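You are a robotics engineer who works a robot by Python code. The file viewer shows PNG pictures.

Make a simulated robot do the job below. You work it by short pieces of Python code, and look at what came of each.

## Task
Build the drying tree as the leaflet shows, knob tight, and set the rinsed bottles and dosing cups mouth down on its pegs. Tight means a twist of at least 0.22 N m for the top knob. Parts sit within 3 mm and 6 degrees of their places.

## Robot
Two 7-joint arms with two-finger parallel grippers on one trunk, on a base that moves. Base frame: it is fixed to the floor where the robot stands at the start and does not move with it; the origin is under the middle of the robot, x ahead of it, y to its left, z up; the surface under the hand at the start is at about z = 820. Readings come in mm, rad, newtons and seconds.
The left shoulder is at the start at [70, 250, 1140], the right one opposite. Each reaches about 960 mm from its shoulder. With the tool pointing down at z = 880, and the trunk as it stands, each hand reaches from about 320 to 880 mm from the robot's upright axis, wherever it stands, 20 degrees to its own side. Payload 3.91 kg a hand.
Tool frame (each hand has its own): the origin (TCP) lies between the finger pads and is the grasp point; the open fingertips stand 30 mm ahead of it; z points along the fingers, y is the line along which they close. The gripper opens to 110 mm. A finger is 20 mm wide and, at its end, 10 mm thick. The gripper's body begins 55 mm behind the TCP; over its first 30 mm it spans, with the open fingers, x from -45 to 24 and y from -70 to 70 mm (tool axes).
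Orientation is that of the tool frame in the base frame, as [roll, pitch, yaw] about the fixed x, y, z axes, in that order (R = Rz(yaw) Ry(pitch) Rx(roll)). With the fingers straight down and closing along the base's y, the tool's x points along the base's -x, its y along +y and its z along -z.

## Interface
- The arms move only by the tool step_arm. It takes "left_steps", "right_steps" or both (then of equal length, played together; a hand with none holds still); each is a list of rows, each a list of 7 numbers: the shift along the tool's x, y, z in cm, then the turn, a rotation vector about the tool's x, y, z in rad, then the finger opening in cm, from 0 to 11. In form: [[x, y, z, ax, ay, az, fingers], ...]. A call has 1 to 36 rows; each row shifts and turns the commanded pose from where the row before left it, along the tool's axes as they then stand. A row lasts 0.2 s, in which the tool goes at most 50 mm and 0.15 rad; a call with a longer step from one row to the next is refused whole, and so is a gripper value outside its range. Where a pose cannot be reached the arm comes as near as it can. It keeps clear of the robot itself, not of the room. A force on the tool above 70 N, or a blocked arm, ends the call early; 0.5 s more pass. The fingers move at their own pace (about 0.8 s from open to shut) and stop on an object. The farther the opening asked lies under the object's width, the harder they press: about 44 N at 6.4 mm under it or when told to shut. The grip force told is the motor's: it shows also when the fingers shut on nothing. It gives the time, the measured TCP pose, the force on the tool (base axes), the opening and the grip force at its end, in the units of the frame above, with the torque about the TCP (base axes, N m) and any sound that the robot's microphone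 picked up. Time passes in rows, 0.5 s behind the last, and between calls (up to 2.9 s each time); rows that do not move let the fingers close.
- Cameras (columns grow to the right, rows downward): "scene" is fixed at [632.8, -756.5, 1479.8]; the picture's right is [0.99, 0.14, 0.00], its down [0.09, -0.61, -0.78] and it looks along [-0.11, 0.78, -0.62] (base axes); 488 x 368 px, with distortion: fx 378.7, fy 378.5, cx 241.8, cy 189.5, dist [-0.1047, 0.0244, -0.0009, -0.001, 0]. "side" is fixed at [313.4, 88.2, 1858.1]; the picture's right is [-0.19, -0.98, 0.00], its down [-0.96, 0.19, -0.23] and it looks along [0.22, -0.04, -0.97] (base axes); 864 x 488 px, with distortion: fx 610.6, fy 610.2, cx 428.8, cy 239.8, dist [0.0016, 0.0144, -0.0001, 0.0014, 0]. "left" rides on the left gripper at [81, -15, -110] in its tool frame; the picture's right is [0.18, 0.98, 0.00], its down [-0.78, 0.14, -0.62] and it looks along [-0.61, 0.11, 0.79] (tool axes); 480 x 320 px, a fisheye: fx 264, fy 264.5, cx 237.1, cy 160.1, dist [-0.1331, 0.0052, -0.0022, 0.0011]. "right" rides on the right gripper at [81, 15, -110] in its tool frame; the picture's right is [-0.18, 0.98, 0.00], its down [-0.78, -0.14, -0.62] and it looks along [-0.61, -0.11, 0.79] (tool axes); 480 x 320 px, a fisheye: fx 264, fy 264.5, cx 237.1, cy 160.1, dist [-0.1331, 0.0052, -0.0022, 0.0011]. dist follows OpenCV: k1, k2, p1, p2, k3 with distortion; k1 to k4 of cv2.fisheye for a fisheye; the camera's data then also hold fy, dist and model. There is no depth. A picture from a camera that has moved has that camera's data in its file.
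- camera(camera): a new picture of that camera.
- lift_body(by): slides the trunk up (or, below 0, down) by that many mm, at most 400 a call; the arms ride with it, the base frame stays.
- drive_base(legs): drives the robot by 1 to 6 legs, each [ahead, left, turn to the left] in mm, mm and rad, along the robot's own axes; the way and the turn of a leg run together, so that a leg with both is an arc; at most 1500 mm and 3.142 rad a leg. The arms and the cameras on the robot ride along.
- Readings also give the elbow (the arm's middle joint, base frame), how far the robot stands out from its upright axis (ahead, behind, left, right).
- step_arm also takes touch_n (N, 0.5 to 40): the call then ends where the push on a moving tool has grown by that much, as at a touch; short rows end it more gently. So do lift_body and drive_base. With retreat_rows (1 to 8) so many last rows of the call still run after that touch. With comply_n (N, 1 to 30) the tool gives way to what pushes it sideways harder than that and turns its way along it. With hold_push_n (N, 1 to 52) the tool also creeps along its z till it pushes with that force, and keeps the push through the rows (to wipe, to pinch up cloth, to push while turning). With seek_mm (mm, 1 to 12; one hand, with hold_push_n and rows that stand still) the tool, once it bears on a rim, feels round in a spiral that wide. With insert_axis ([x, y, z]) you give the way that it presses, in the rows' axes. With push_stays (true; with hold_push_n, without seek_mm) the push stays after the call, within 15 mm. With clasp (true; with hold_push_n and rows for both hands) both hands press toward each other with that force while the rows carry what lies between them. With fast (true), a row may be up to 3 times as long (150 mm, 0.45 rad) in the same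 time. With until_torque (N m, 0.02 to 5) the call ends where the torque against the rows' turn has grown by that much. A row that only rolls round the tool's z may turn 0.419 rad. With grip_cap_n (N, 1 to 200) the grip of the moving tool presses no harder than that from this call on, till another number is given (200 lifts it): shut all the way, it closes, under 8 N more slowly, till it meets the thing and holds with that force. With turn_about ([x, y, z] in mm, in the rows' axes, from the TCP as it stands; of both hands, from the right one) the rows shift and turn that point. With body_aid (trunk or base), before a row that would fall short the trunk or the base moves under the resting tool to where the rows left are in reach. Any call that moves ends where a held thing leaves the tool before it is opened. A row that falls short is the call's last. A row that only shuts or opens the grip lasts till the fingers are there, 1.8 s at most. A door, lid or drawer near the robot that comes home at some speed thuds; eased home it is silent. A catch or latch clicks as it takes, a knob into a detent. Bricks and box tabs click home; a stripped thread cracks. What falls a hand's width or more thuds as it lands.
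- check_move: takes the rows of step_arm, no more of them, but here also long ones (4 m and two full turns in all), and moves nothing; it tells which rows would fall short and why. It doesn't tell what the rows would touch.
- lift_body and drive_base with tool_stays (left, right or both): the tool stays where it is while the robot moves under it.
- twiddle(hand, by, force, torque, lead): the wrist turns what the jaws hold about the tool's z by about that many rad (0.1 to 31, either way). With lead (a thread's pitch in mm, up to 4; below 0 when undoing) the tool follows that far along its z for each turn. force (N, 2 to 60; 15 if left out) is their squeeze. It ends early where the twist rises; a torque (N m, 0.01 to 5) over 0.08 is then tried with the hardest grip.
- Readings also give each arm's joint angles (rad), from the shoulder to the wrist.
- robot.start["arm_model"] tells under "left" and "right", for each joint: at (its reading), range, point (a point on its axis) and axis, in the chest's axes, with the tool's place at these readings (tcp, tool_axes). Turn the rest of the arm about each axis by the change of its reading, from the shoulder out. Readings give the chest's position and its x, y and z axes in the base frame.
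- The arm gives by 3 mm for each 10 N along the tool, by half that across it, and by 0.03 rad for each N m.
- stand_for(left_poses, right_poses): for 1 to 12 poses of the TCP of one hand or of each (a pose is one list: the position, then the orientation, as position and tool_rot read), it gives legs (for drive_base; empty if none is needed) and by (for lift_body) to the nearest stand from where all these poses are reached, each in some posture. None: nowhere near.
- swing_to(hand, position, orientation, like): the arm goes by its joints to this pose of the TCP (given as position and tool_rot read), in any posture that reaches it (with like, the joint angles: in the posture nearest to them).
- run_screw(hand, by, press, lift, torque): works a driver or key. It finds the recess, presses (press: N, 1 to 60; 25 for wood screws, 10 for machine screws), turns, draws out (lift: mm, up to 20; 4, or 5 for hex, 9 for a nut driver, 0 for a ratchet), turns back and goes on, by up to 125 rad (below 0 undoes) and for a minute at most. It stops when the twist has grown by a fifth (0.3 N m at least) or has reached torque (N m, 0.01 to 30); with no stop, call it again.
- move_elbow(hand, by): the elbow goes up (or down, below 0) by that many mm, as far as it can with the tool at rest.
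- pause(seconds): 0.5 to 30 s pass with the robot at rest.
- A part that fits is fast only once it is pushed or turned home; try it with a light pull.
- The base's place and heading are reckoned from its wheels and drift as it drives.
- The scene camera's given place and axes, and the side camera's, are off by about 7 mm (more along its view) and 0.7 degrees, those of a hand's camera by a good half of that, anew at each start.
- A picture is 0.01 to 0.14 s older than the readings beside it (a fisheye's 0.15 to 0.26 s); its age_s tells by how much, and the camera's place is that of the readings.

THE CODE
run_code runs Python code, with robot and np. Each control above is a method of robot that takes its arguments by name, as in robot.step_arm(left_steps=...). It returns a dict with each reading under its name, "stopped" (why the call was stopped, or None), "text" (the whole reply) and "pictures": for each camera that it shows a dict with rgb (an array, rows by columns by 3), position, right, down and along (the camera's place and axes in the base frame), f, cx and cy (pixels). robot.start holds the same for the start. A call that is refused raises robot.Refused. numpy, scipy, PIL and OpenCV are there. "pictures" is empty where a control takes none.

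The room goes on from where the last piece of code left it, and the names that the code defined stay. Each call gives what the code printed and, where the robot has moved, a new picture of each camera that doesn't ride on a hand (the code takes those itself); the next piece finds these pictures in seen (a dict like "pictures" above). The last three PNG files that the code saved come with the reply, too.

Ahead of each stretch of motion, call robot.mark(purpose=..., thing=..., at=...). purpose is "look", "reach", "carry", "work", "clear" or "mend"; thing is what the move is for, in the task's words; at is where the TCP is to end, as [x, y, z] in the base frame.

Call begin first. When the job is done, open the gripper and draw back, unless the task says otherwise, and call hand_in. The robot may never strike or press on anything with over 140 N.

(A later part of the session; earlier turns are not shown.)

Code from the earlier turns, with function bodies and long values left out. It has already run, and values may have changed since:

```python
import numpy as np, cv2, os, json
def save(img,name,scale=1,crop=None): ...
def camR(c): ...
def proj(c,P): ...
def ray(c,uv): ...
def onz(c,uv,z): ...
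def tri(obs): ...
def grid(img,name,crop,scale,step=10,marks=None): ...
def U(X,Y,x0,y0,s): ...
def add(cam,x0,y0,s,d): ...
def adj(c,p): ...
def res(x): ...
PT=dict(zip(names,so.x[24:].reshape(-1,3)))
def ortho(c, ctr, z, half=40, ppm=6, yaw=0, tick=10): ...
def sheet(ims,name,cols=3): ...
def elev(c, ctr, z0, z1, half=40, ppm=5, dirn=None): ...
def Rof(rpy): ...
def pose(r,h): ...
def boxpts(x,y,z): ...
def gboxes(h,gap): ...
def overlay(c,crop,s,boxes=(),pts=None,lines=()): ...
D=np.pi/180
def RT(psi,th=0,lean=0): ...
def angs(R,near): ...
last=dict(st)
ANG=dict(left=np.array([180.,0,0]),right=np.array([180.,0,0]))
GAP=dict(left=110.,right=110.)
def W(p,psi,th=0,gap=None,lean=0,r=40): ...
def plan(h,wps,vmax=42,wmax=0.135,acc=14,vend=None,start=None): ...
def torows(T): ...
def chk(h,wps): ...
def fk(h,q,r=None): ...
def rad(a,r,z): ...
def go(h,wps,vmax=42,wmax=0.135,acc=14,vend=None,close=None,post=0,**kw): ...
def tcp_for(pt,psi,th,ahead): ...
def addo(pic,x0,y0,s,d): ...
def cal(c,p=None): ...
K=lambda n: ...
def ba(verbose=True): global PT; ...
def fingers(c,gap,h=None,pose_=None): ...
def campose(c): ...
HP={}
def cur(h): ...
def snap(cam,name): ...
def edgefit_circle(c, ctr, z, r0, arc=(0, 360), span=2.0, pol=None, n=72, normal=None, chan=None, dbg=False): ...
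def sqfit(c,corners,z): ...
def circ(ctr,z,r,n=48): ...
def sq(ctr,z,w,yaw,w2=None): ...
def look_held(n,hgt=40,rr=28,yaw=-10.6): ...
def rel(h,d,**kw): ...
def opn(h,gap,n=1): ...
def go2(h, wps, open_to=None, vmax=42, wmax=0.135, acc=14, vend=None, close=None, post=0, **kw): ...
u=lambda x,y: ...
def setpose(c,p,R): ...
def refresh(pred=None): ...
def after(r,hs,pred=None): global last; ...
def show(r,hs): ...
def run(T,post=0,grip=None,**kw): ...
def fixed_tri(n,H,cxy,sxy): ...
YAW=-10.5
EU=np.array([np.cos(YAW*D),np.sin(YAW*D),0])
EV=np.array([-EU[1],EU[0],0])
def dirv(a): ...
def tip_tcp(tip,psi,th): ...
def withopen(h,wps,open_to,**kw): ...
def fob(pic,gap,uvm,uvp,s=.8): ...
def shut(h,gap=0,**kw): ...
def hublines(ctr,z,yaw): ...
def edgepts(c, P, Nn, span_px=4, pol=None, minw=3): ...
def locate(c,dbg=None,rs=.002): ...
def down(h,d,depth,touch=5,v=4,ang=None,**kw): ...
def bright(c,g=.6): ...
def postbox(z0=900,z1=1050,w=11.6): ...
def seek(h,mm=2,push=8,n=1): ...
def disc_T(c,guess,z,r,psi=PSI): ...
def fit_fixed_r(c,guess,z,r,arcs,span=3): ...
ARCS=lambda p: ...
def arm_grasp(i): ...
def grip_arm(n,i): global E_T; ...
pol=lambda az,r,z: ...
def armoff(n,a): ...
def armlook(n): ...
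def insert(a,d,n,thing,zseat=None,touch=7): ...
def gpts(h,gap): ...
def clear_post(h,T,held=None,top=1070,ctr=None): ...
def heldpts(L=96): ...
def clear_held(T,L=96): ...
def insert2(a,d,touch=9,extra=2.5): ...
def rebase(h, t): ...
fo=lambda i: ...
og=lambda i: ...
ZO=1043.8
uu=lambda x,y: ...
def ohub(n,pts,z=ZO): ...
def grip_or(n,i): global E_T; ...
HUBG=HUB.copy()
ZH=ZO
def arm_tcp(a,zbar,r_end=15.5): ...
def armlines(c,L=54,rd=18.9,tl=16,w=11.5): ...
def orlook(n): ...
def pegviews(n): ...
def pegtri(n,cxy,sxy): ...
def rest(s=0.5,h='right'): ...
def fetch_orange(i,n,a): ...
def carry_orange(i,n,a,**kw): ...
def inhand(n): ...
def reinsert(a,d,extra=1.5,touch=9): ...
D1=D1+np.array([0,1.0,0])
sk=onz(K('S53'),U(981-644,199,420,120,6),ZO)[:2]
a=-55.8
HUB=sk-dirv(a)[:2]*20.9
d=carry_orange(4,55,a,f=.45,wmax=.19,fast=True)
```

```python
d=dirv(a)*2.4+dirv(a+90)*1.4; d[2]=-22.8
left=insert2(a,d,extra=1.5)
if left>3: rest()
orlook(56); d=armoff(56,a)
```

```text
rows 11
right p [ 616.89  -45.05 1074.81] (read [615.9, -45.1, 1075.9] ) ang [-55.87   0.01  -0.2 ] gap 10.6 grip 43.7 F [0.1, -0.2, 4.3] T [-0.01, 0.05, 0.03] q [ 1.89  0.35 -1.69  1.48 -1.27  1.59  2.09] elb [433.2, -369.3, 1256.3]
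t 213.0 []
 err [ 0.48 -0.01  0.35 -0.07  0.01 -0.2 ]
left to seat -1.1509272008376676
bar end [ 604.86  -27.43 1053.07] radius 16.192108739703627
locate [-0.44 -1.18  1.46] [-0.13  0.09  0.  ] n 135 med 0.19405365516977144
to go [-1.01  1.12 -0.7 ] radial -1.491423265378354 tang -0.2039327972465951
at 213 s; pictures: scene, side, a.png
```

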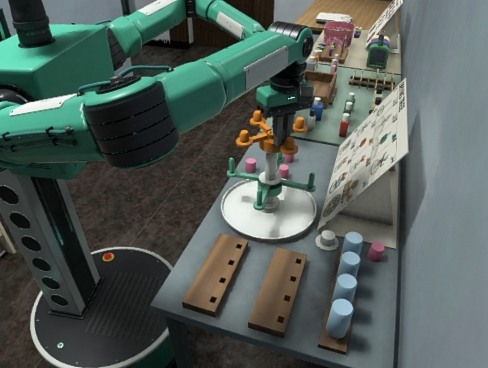

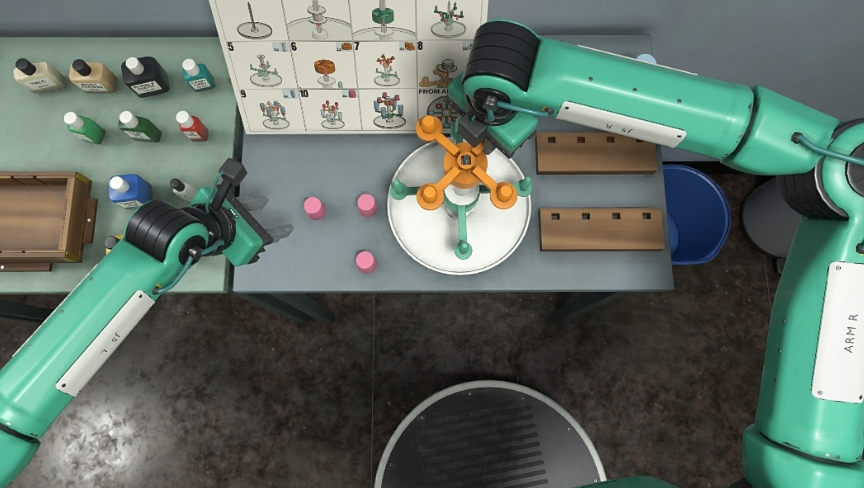

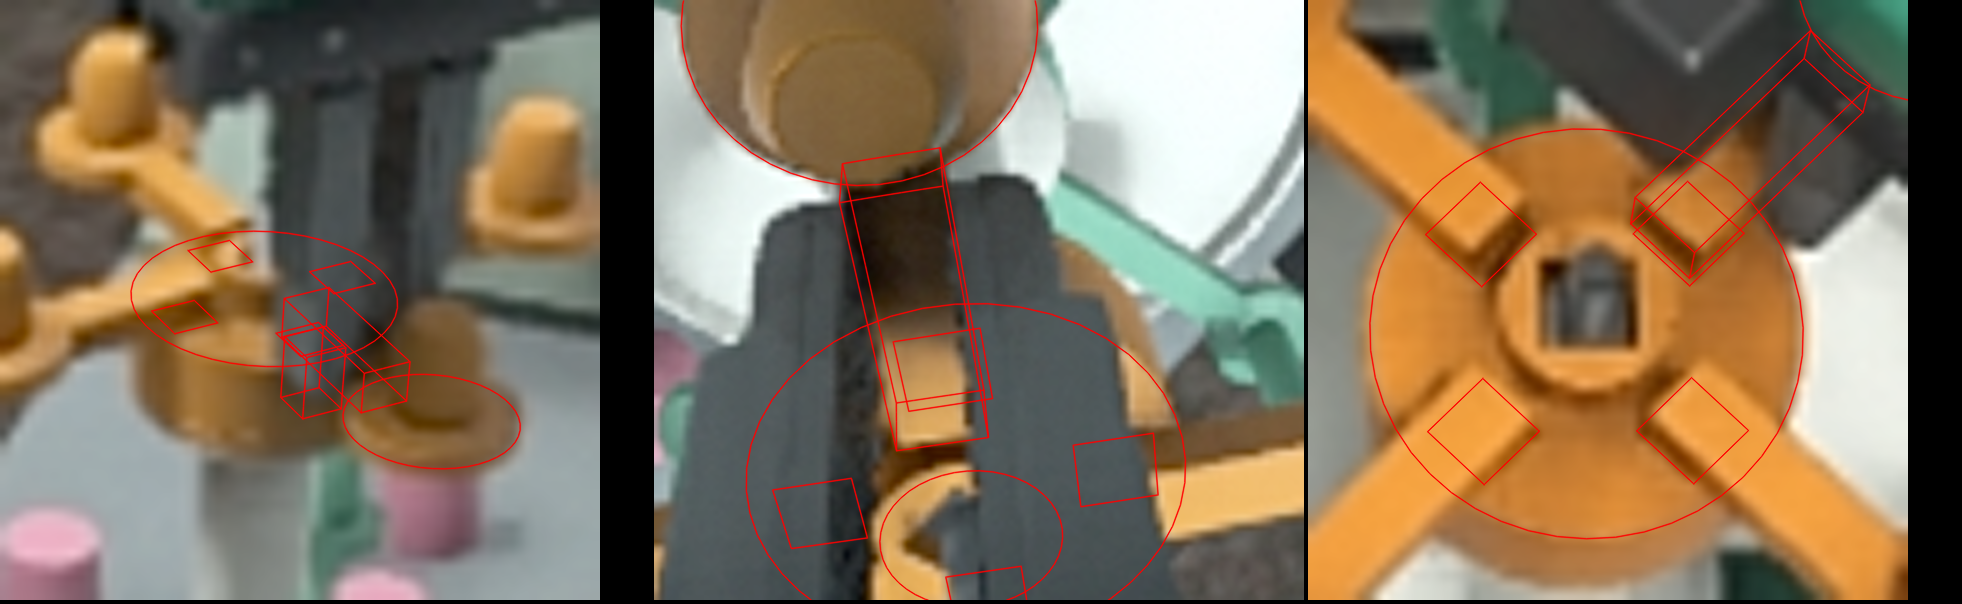

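```python
def plane(c,u1,u2): n=np.cross(ray(c,u1)[0],ray(c,u2)[0]); n/=np.linalg.norm(n); return n,n@c['position']
n1,d1_=plane(K('S0'),U(1115,533,200,0,4),U(1152,0,200,0,4))
def hit(c,uv,n,d): r_=ray(c,uv)[0]; return c['position']+r_*(d-n@c['position'])/(n@r_)
LB=hit(K('C0'),U(52,1115,310,70,7),n1,d1_); LT=hit(K('C0'),U(690,577,310,70,7),n1,d1_); print(LB,LT)
kn=PT['knob']; print(kn,'edge v from knob',(LB-kn)@EV,(LT-kn)@EV,'u',(LB-kn)@EU,(LT-kn)@EU,'slope',np.arctan2((LT-LB)[2],(LT-LB)@EU)/D)
print('cupD',(LB-PT['cD'])@EV,(LB-PT['cD'])@EU)
e_=np.linspace(LB,LT,30)
sheet([overlay(K('R40b'),(120,90,230,220),5,lines=[e_,circ(kn,kn[2],16),circ(kn,823,26)]),overlay(K('S53'),(465,30,525,145),6,lines=[e_,circ(kn,kn[2],16),circ(kn,823,26)]),overlay(K('L32'),(120,0,220,130),5,lines=[e_,circ(kn,kn[2],16),circ(kn,823,26)])],'a.png',3)
sheet([overlay(bright(K('C53')),(308,222,345,258),14),overlay(bright(K('R41')),(135,100,185,145),11),overlay(bright(K('R45')),(275,120,325,170),10)],'b.png',3)
```

```text
[722.79 -77.04 829.27] [ 870.72 -104.68 1086.62]
[ 745.64 -111.93  847.93] edge v from knob 30.145430552016876 29.922254508723533 u -28.82966941509963 121.6575467123507 slope 59.68201557163953
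cupD 39.4303950587281 -143.6822105772223
at 213 s; pictures: a.png, b.png
```

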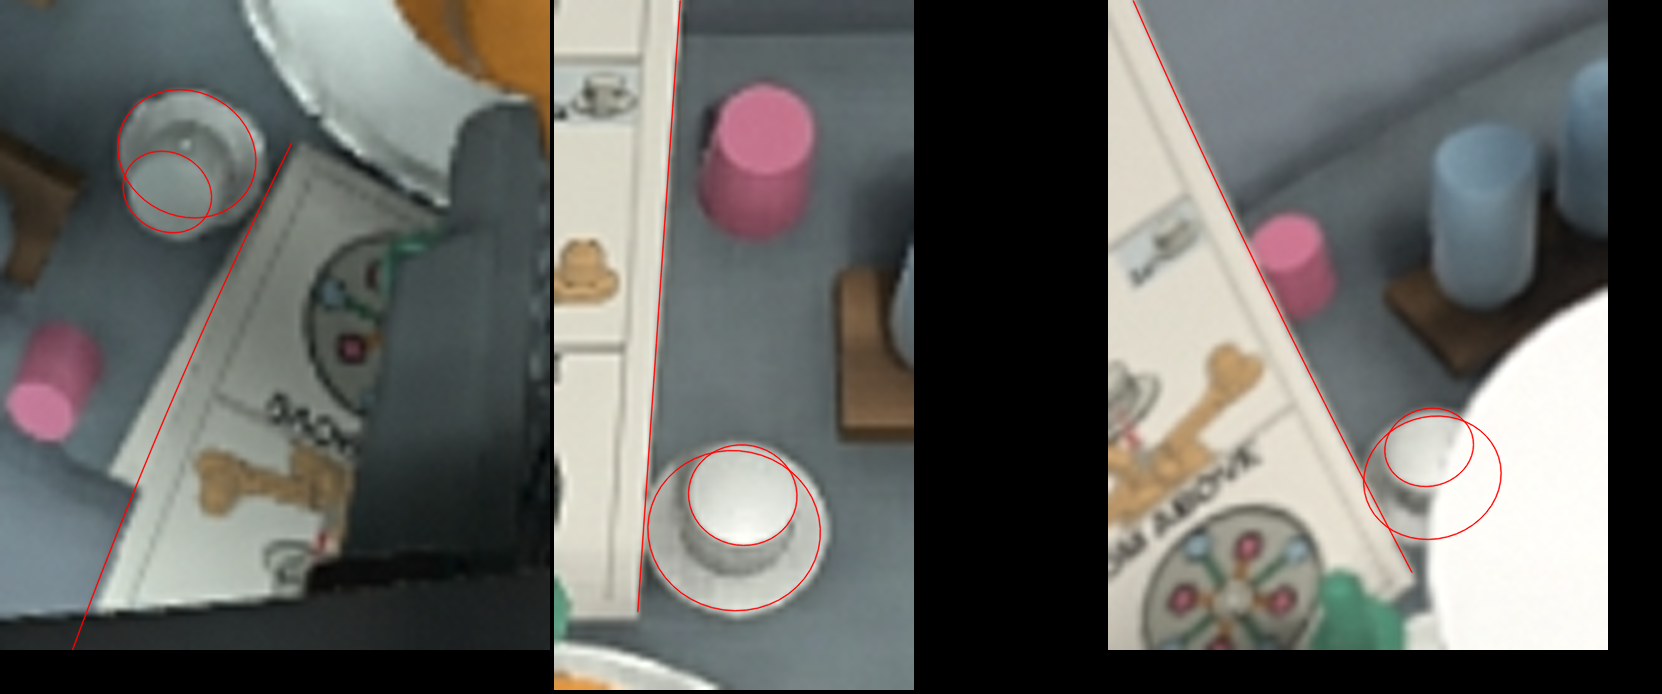

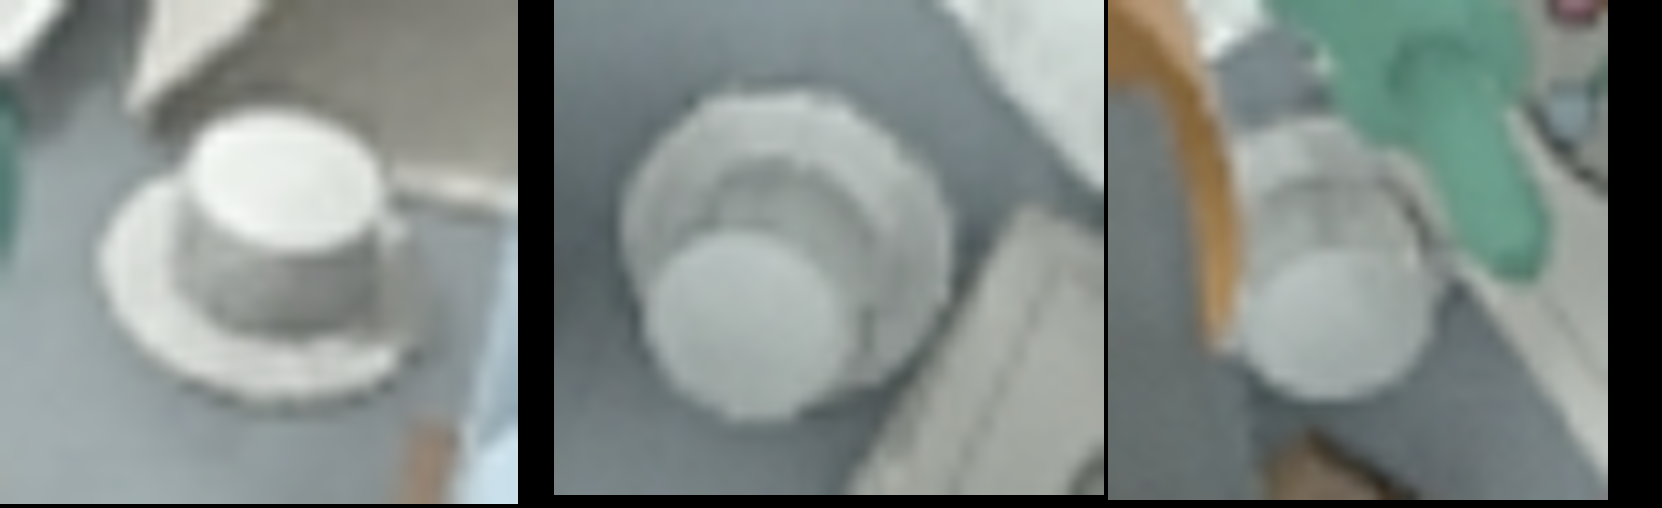

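```python
def surf(b,n=7):
    t=np.linspace(0,1,n); A,Bq,Cq=np.meshgrid(t,t,t,indexing='ij'); P=np.c_[A.ravel(),Bq.ravel(),Cq.ravel()]; P=P[((P==0)|(P==1)).any(1)]
    return b[0]+P[:,:1]*(b[4]-b[0])+P[:,1:2]*(b[2]-b[0])+P[:,2:]*(b[1]-b[0])
def gcloud(h,gap):
    out=[surf(b,9) for b in gboxes(h,gap)]
    for z,r_ in ((-105,38),(-120,38),(-135,38),(-150,48),(-170,55),(-190,58),(-215,52),(-235,35)): out.append(circ((0,0),z,r_,24))
    return np.vstack(out)
sl=np.arctan2((LT-LB)[2],(LT-LB)@EU); UT=(LT-LB)@EU; UW=UT+32
def d_leaf(P):
    u=(P-LB)@EU; v=(P-LB)@EV; z=P[:,2]-LB[2]
    dn=np.maximum.reduce([-u*np.sin(sl)+z*np.cos(sl), z-(LT[2]-LB[2])]); return np.where((dn>0)&(v<0),np.hypot(dn,v),np.maximum(dn,-v))
def d_cyl(P,c,r_,top):
    a_=np.linalg.norm(P[:,:2]-np.array(c[:2]),axis=1)-r_; b_=P[:,2]-top; return np.where((a_>0)&(b_>0),np.hypot(a_,b_),np.maximum(a_,b_))
for ps in (60,65,70,75,80,85,-100,-105,-110,-115):
    P=np.r_[kn[:2],864]+gcloud('right',44)@RT(ps,0).T
    print(ps,'leaf',d_leaf(P).min().round(1),'b1',d_cyl(P,PT['b1'],18.5,920).min().round(1),'green far peg',d_cyl(P,np.r_[HUBG,0]+EU*98,14,966).min().round(1),'right peg',d_cyl(P,np.r_[HUBG,0]-EV*98,14,966).min().round(1),'orange',d_cyl(P,np.r_[HUBG,0]+dirv(-55.5)*70,19,1075).min().round(1))
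# wall
print('table back edge',onz(K('S53'),[[500,35.5],[640,35]],820), (onz(K('S53'),[500,35.5],820)-PT['cD'])@EU)
```

```text
60 leaf -4.1 b1 1.1 green far peg 10.7 right peg 82.9 orange 27.4
65 leaf 1.6 b1 7.1 green far peg 14.5 right peg 81.3 orange 28.7
70 leaf 7.6 b1 13.5 green far peg 19.4 right peg 80.7 orange 29.2
75 leaf 8.5 b1 18.9 green far peg 25.1 right peg 81.1 orange 28.8
80 leaf 5.5 b1 22.9 green far peg 31.2 right peg 82.4 orange 27.5
85 leaf -0.5 b1 20.7 green far peg 37.5 right peg 84.2 orange 25.7
-100 leaf 5.5 b1 23.2 green far peg 31.2 right peg 82.4 orange 27.5
-105 leaf 4.4 b1 18.9 green far peg 25.1 right peg 81.1 orange 28.8
-110 leaf 1.2 b1 13.5 green far peg 19.4 right peg 80.7 orange 29.2
-115 leaf -1.8 b1 7.1 green far peg 14.5 right peg 81.3 orange 28.7
table back edge [[ 907.45 -157.35  820.  ]
 [ 858.69 -414.5   820.  ]] 52.52138672933362
at 213 s; pictures: none, as the robot has not moved
```

```python
TC=np.array([594.8,-14.6,0.])
OBS={'tree':(TC,31,1070)}
for k in range(4):
    OBS['gp%d'%k]=(TC+dirv(YAW+90*k)*98,14,966); OBS['op%d'%k]=(TC+dirv(YAW+45+90*k)*69.5,19,1074)
for k in ('b1','b2','b3','b4'): OBS[k]=(PT[k],18.5,920)
for k in ('cA','cB','cC','cD'): OBS[k]=(PT[k],17,855)
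def clearance(h,T,skip=(),held=None,first=0,lastn=None):
    res={}
    TT=np.vstack([np.linspace(a_,b_,3)[:-1] for a_,b_ in zip(T[first:-1],T[first+1:])]+[T[-1:]])
    for t in TT:
        G=gcloud(h,max(t[6],12)); G=G if held is None else np.vstack([G,held]); P=t[:3]+G@RT(*t[3:6]).T
        res['leaf']=min(res.get('leaf',1e9),d_leaf(P).min()); res['wall']=min(res.get('wall',1e9),(52.5-(P-PT['cD'])@EU).min())
        for k,(c_,r_,z_) in OBS.items():
            if k not in skip: res[k]=min(res.get(k,1e9),d_cyl(P,c_,r_,z_).min())
    return {k:round(float(v),1) for k,v in sorted(res.items(),key=lambda x:x[1])[:5]}
rebase('right',[616.6,-45.1,1074.0,a,0,-.1]); c=cur('right')
g=np.r_[kn[:2],864]
wp=[W(np.r_[c[:2],1130],a,0,27,r=22),W(np.r_[g[:2]+[-8,-8],1125],55,0,44,r=55),W(g+[0,0,110],74,0,44,r=30),W(g+[0,0,38],74,0,44)]
T=withopen('right',wp,27,vend=6,wmax=.145); print(len(T),clearance('right',T,first=5),chk('right',wp)['text'])
```

```text
26 {'leaf': 11.3, 'gp0': 23.6, 'op3': 24.2, 'b1': 32.6, 'tree': 32.6} every row is in reach
at 213 s; pictures: scene, side
```

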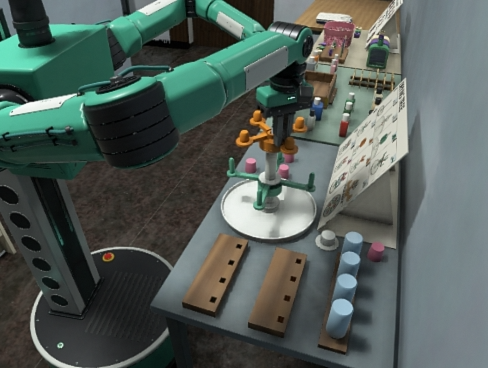

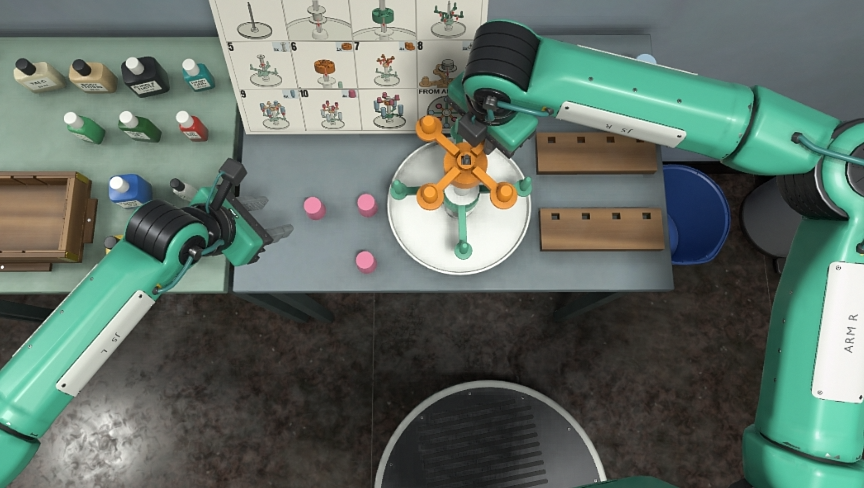

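```python
wp=[W(np.r_[c[:2],1130],a,0,27,r=22),W(np.r_[g[:2]+[-6,-14],1125],55,0,44,r=55),W(g+[0,0,110]-EV*9,74,0,44,r=30),W(g+[0,0,34]-EV*3,74,0,44)]
T=withopen('right',wp,27,vend=6,wmax=.145)
robot.mark(purpose='reach',thing='top knob',at=list(g))
r=run(dict(right=T),post=2)
snap('right','R57'); snap('side','S57'); snap('scene','C57')
save(overlay(K('R57'),(120,30,360,210),5,lines=[e_,circ(kn,kn[2],16),circ(kn,824,27.5)]),'a.png')
print(edgefit_circle(K('R57'),kn,kn[2],16),edgefit_circle(K('R57'),kn,824,27.5))
sheet([overlay(K('C57'),(280,170,380,260),8,lines=[e_])],'b.png',1)
```

```text
rows 27
right p [ 744.99 -115.96  897.43] (read [744.7, -115.7, 895.3] ) ang [74.02 -0.29 -0.1 ] gap 43.7 grip 0.0 F [0.2, -0.3, 0.8] T [0.01, -0.02, -0.02] q [ 1.53  0.31 -1.65  1.06 -1.56  1.47 -0.54] elb [457.3, -349.0, 1127.1]
t 219.2 []
 err [-0.1  -1.07 -0.57  0.02 -0.29 -0.1 ]
(array([ 746.16, -112.01]), np.float64(16.503364237974), np.float64(0.15518838560381454), np.int64(52)) (array([ 745.62, -112.54]), np.float64(27.886051250408805), np.float64(0.37746467790754323), np.int64(47))
at 219 s; pictures: scene, side, a.png, b.png
```

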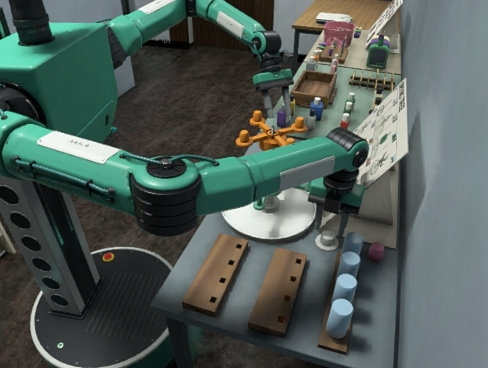

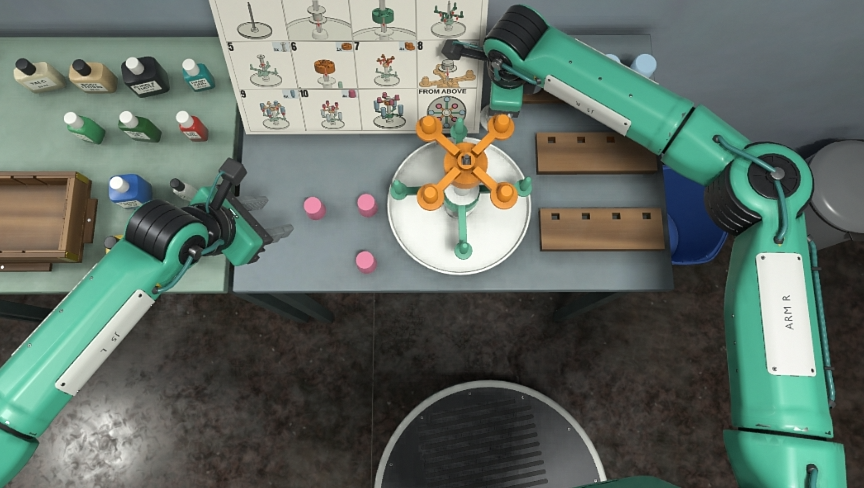

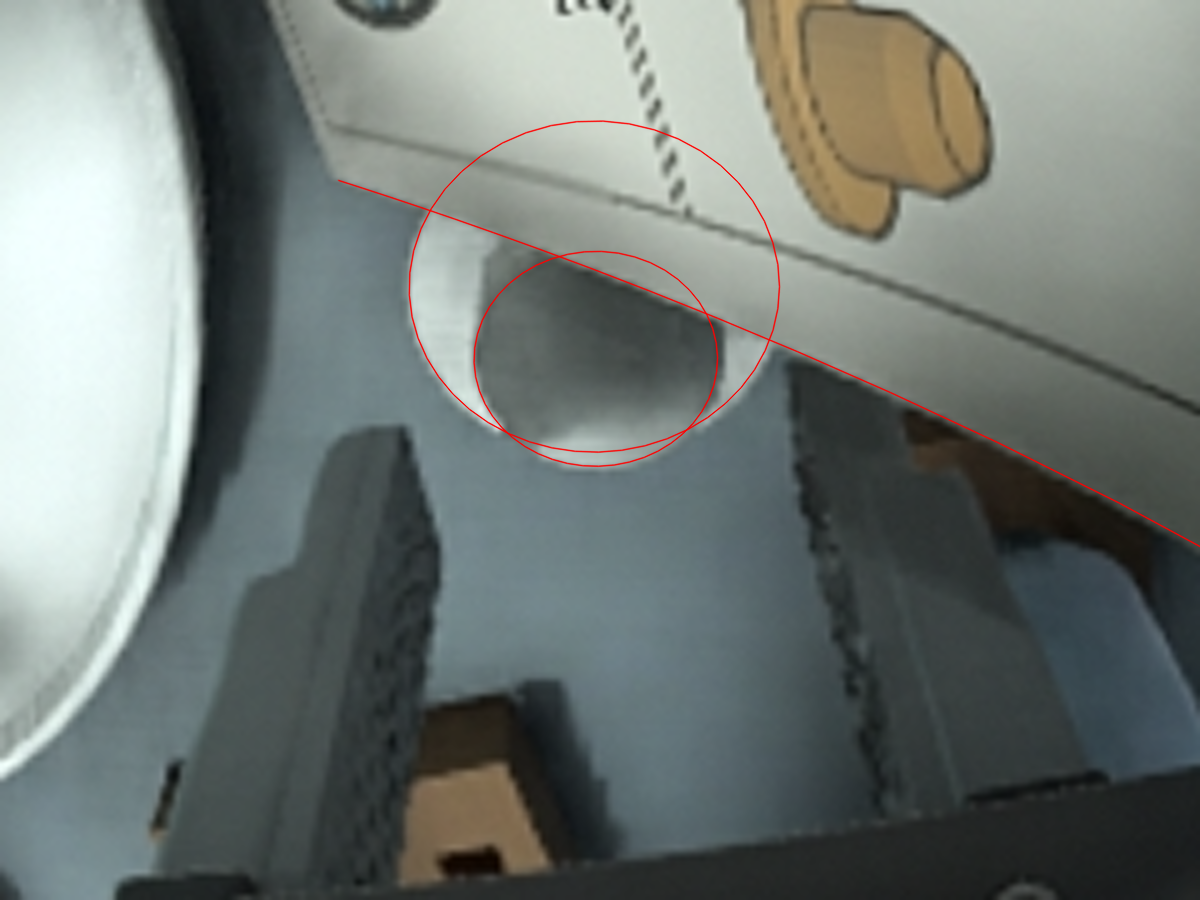

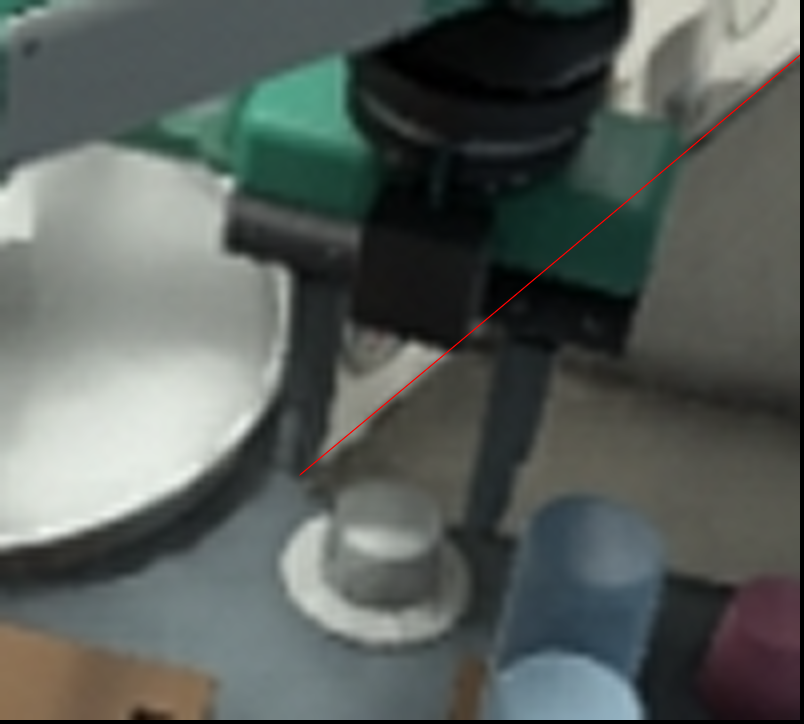

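```python
g=np.array([745.9,-112.3,863.0])
r=go('right',[W(g+[0,0,18],74,0,44,r=8),W(g,74,0,44)],vmax=6,acc=6,touch_n=5)
assert not r['stopped']
r=robot.step_arm(right_steps=[[0,0,0,0,0,0,0]]*3); GAP['right']=0; after(r,['right'],{k:(HP[k]['tp'],HP[k]['tR']) for k in HP})
snap('right','R58'); snap('scene','C58')
save(overlay(K('R58'),(150,60,330,210),5,lines=[e_,circ(g,kn[2],16.3),circ(g,824,27.5)]),'a.png')
```

```text
rows 7
right p [ 746.96 -112.68  862.92] (read [747.7, -113.5, 861.6] ) ang [74.   -0.08  0.04] gap 43.7 grip 0.1 F [-0.3, -0.1, 0.5] T [0.0, 0.01, -0.02] q [ 1.49  0.29 -1.66  1.02 -1.58  1.43 -0.56] elb [458.0, -344.4, 1106.7]
t 221.2 []
 err [ 1.06 -0.38 -0.08 -0.   -0.08  0.04]
right p [ 746.51 -113.16  863.75] (read [747.7, -113.2, 861.0] ) ang [74.03 -0.07 -0.03] gap 32.5 grip 44.3 F [0.4, -0.2, -0.1] T [-0.03, 0.05, 0.04] q [ 1.49  0.29 -1.66  1.02 -1.58  1.43 -0.56] elb [456.3, -347.3, 1106.2]
t 222.1 []
at 222 s; pictures: scene, side, a.png
```

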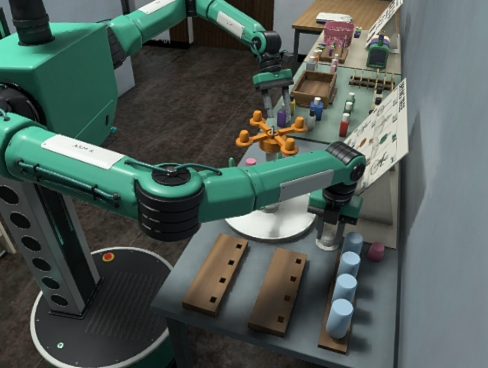

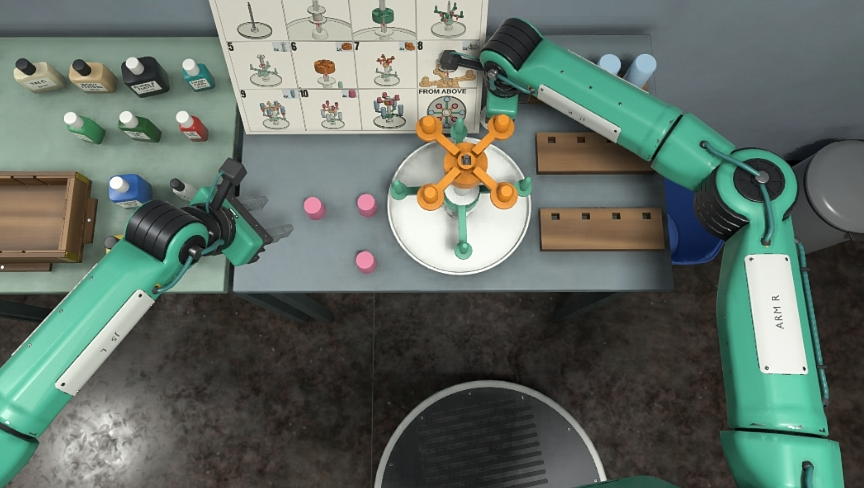

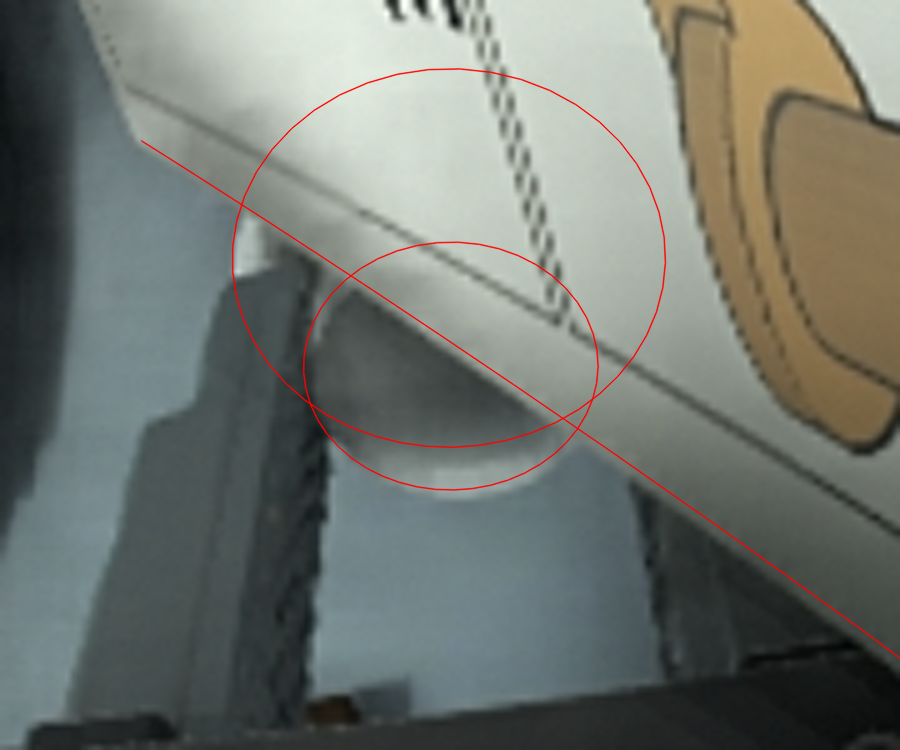

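```python
c=cur('right'); p0=c[:3]; STUD=np.array([594.8,-14.6])
tg=np.r_[STUD,1118.0]
wp=[W(p0+[0,0,14]-EV*6,74,0,r=8),W(p0+[0,0,120]-EV*10,74,0,r=30),W(np.r_[p0[:2]+[-10,-10],1140],110,0,r=70),W(np.r_[STUD,1140],228,0,r=16),W(tg,228,0)]
T=plan('right',wp,acc=9,vend=6,wmax=.147)
held=np.vstack([circ((0,0),42,27.5,24),circ((0,0),38,27.5,24)])
print(len(T),clearance('right',T,held=held,first=2),chk('right',wp)['text'])
```

```text
28 {'tree': 6.0, 'leaf': 10.1, 'op3': 23.1, 'op2': 23.1, 'op0': 23.3} every row is in reach
at 222 s; pictures: scene, side
```

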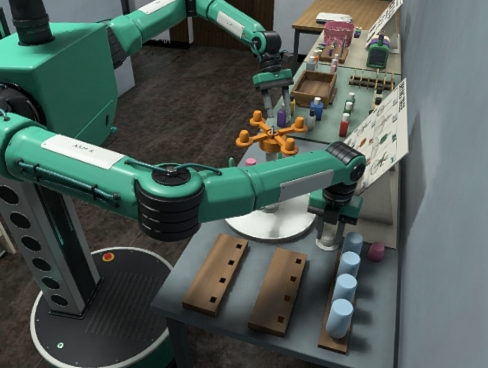

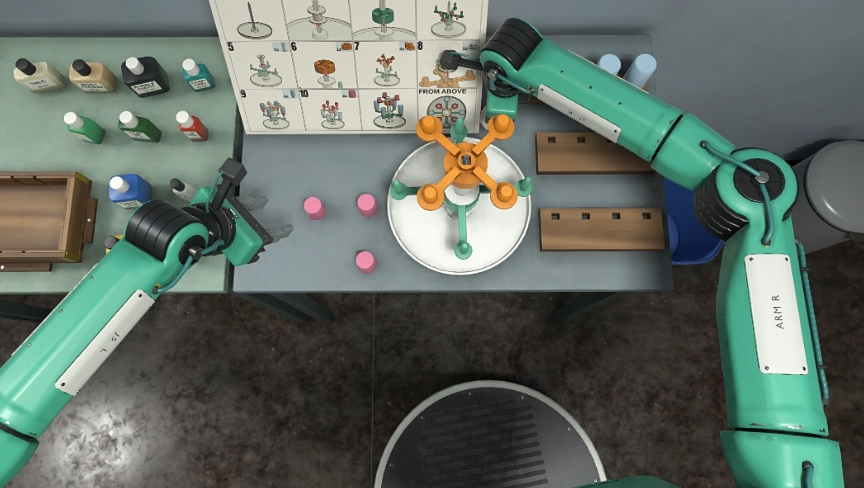

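```python
robot.mark(purpose='carry',thing='top knob',at=list(tg-[0,0,15]))
r=run(dict(right=T),post=2)
c=snap('right','R59'); snap('scene','C59'); snap('side','S59')
x=locate(K('R59'))
top=c['tp']+c['tR']@np.array([0,0,14.5])
ln=[circ(top,top[2],16.3),circ(top,top[2]-24,27.5),circ(top,top[2]-28,27.5)]
sheet([overlay(K('R59'),(160,50,320,200),5,lines=ln+[circ(STUD,1043.8,30.7)]),overlay(bright(K('C59'),.7),(250,100,296,150),14,lines=ln+[circ(STUD,1069.5,4)])],'a.png',2)
```

```text
rows 29
right p [ 596.25  -14.8  1118.  ] (read [594.5, -15.1, 1116.6] ) ang [227.86  -0.13  -0.12] gap 32.5 grip 44.1 F [0.0, -0.1, -0.2] T [0.01, -0.04, 0.02] q [ 1.8   0.3  -1.45  1.49 -1.37  1.77 -2.76] elb [446.5, -347.8, 1233.3]
t 228.0 []
 err [ 1.45 -0.2   0.   -0.14 -0.13 -0.12]
locate [-2.17 -0.16  0.  ] [0.01 0.02 0.  ] n 100 med 0.19497278363200954
at 228 s; pictures: scene, side, a.png
```

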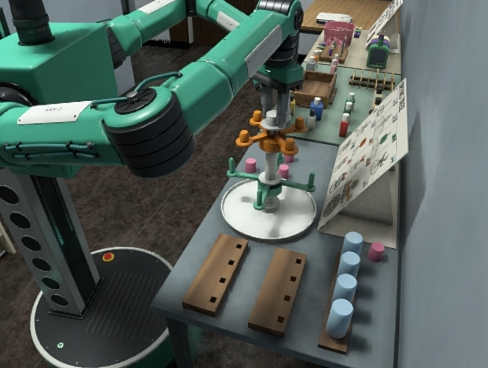

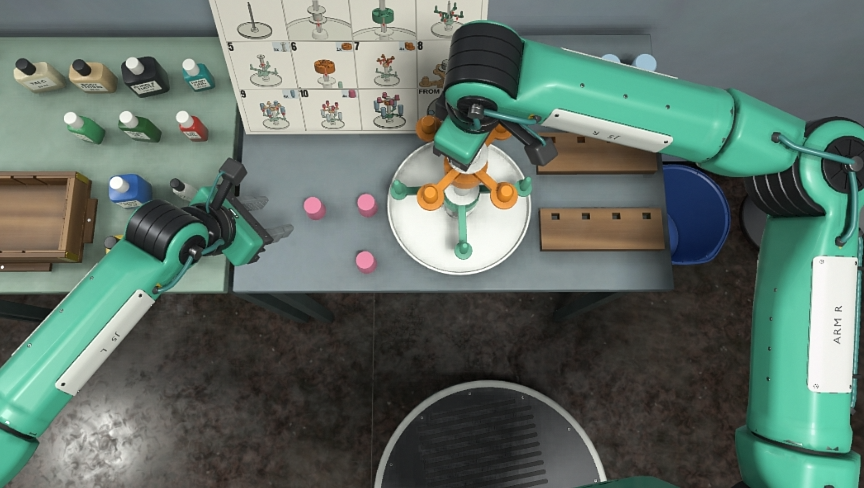

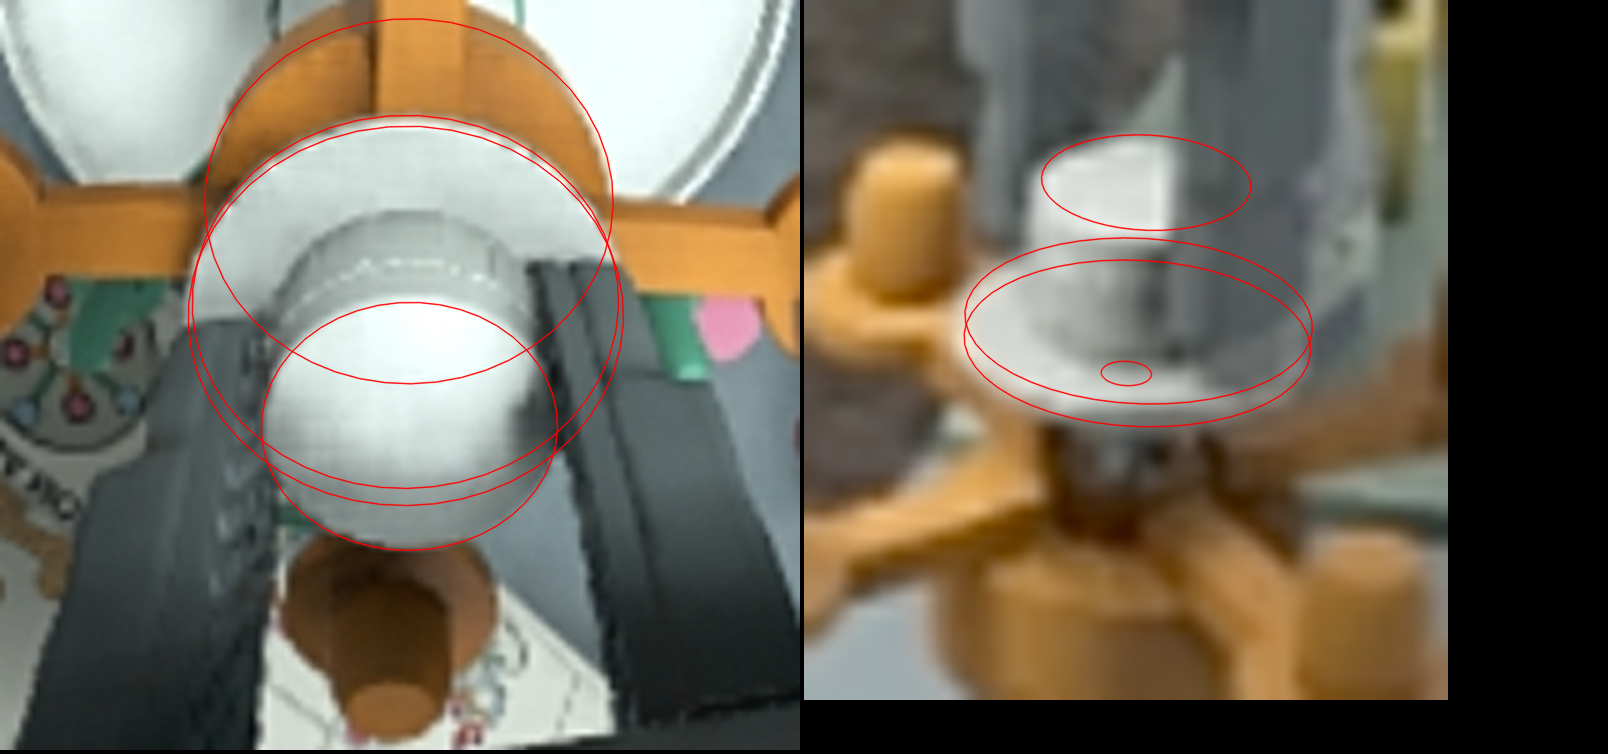

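```python
c=cur('right'); t=np.r_[c[:3]+[.6,.3,0],228,0,0,0]
zs=[1,2.5,4,6,8,10,12,14,16,18,20,22]
r=run(dict(right=np.array([c]+[t-[0,0,z,0,0,0,0] for z in zs])),touch_n=5)
def knoblook(n):
    c=snap('right','R%d'%n); snap('scene','C%d'%n); snap('side','S%d'%n); x=locate(K('R%d'%n))
    top=c['tp']+x[:3]+c['tR']@np.array([0,0,14.5]); print('knob top',top,'flange bottom',top[2]-28)
    ln=[circ(top,top[2],16.3),circ(top,top[2]-28,27.5)]
    t2=c['tp']+c['tR']@np.array([0,0,14.5])
    sheet([overlay(K('R%d'%n),(160,50,320,200),5,lines=[circ(t2,t2[2],16.3)]),overlay(bright(K('C%d'%n),.7),(250,100,296,150),14,lines=ln)],'a.png',2)
knoblook(60)
```

```text
rows 12
right p [ 597.09  -14.57 1112.4 ] (read [595.4, -15.8, 1111.3] ) ang [228.13  -0.19  -0.27] gap 32.5 grip 43.7 F [1.3, -0.1, -0.3] T [-0.01, 0.02, -0.06] q [ 1.79  0.3  -1.45  1.49 -1.37  1.76 -2.77] elb [448.2, -347.1, 1230.2]
t 229.7 ["stopped in row 6 (right hand): the force on the tool changed by as much as was asked; the commanded pose now lies on the row's line, as far along as the tool got"]
 err [ 0.25 -0.08 16.4   0.13 -0.19 -0.27]
locate [-2.88 -0.6   0.41] [0.   0.02 0.  ] n 97 med 0.1485630812845381
knob top [ 594.19  -15.09 1098.31] flange bottom 1070.3135568128068
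at 230 s; pictures: scene, side, a.png
```

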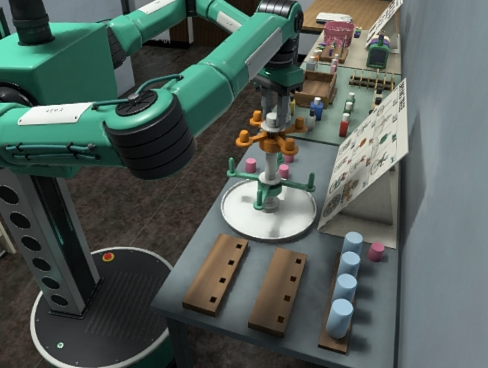

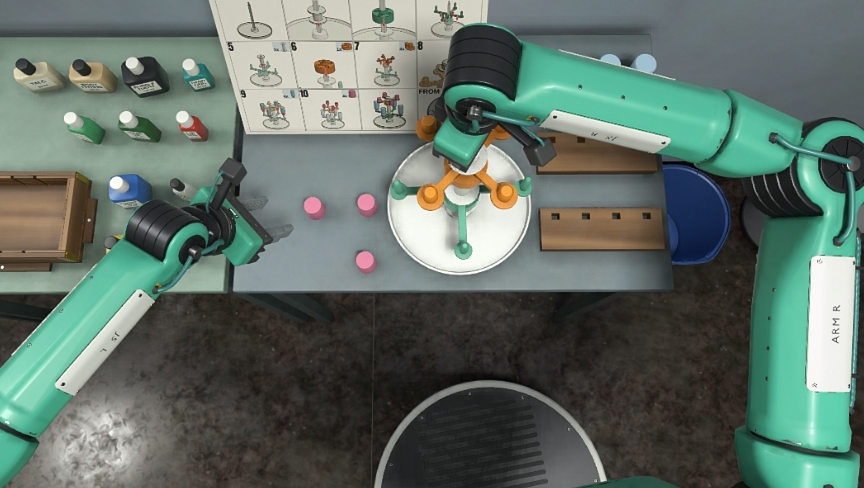

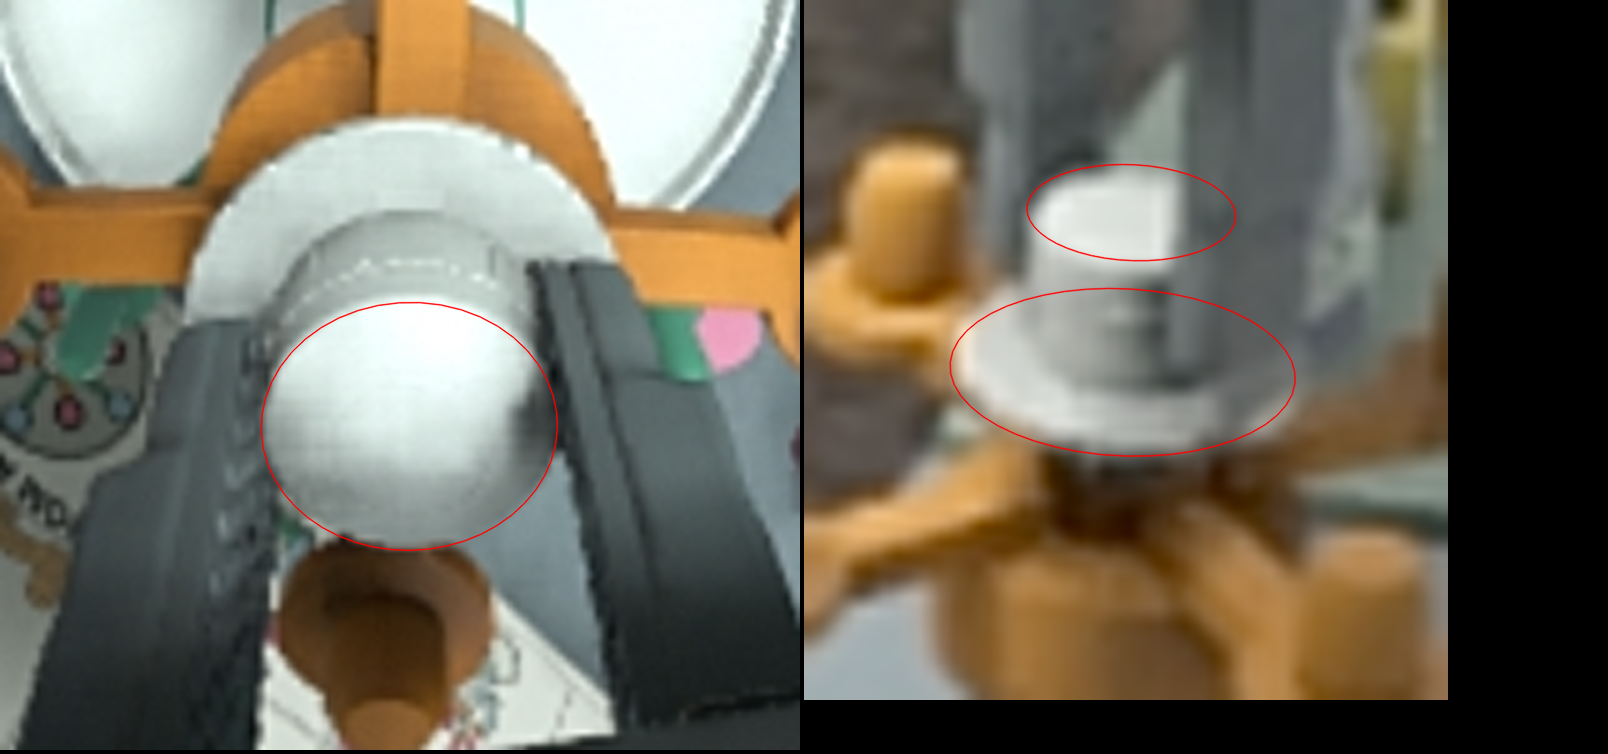

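```python
def roll_rows(total,gap,step=.41):
    s=np.sign(total); L=abs(total); n=int(np.ceil((L-.4)/step)); mid=(L-.4)/n
    return [[0,0,0,0,0,float(s*x),gap/10] for x in [.2]+[mid]*n+[.2]]
def turn(total,push=5,tq=.15,first=None):
    z0=last['right_position'][2]; ps=cur('right')[3]; q0=last['right_joint angles'][6]
    rows=([first] if first else [])+roll_rows(total,0)
    r=robot.step_arm(right_steps=rows,hold_push_n=push,until_torque=tq)
    ANG['right']=np.array([ps-(r['right_joint angles'][6]-q0)/D,0,0]); after(r,['right']); print('dz',last['right_position'][2]-z0,'turned',last['right_joint angles'][6]-q0); return r
robot.mark(purpose='work',thing='top knob',at=[594.8,-14.6,1096.0])
sh=HP['right']['tR'].T@np.array([.5,.3,0])/10
r=turn(5.5,first=[float(sh[0]),float(sh[1]),0,0,0,0,0])
knoblook(61)
```

```text
right p [ 595.8   -13.36 1099.82] (read [594.5, -14.0, 1098.8] ) ang [-87.38  -0.02  -0.04] gap 32.5 grip 44.4 F [-3.8, 0.1, 4.8] T [-0.03, 0.08, 0.04] q [ 2.05  0.28 -1.85  1.5  -1.11  1.48  2.66] elb [416.1, -343.0, 1315.8]
t 233.6 []
dz -12.5 turned 5.425000000000001
locate [-1.88 -2.06  0.56] [-0.01  0.01  0.  ] n 59 med 0.18056332189138397
knob top [ 593.91  -15.41 1085.88] flange bottom 1057.8825740009497
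at 234 s; pictures: scene, side, a.png
```

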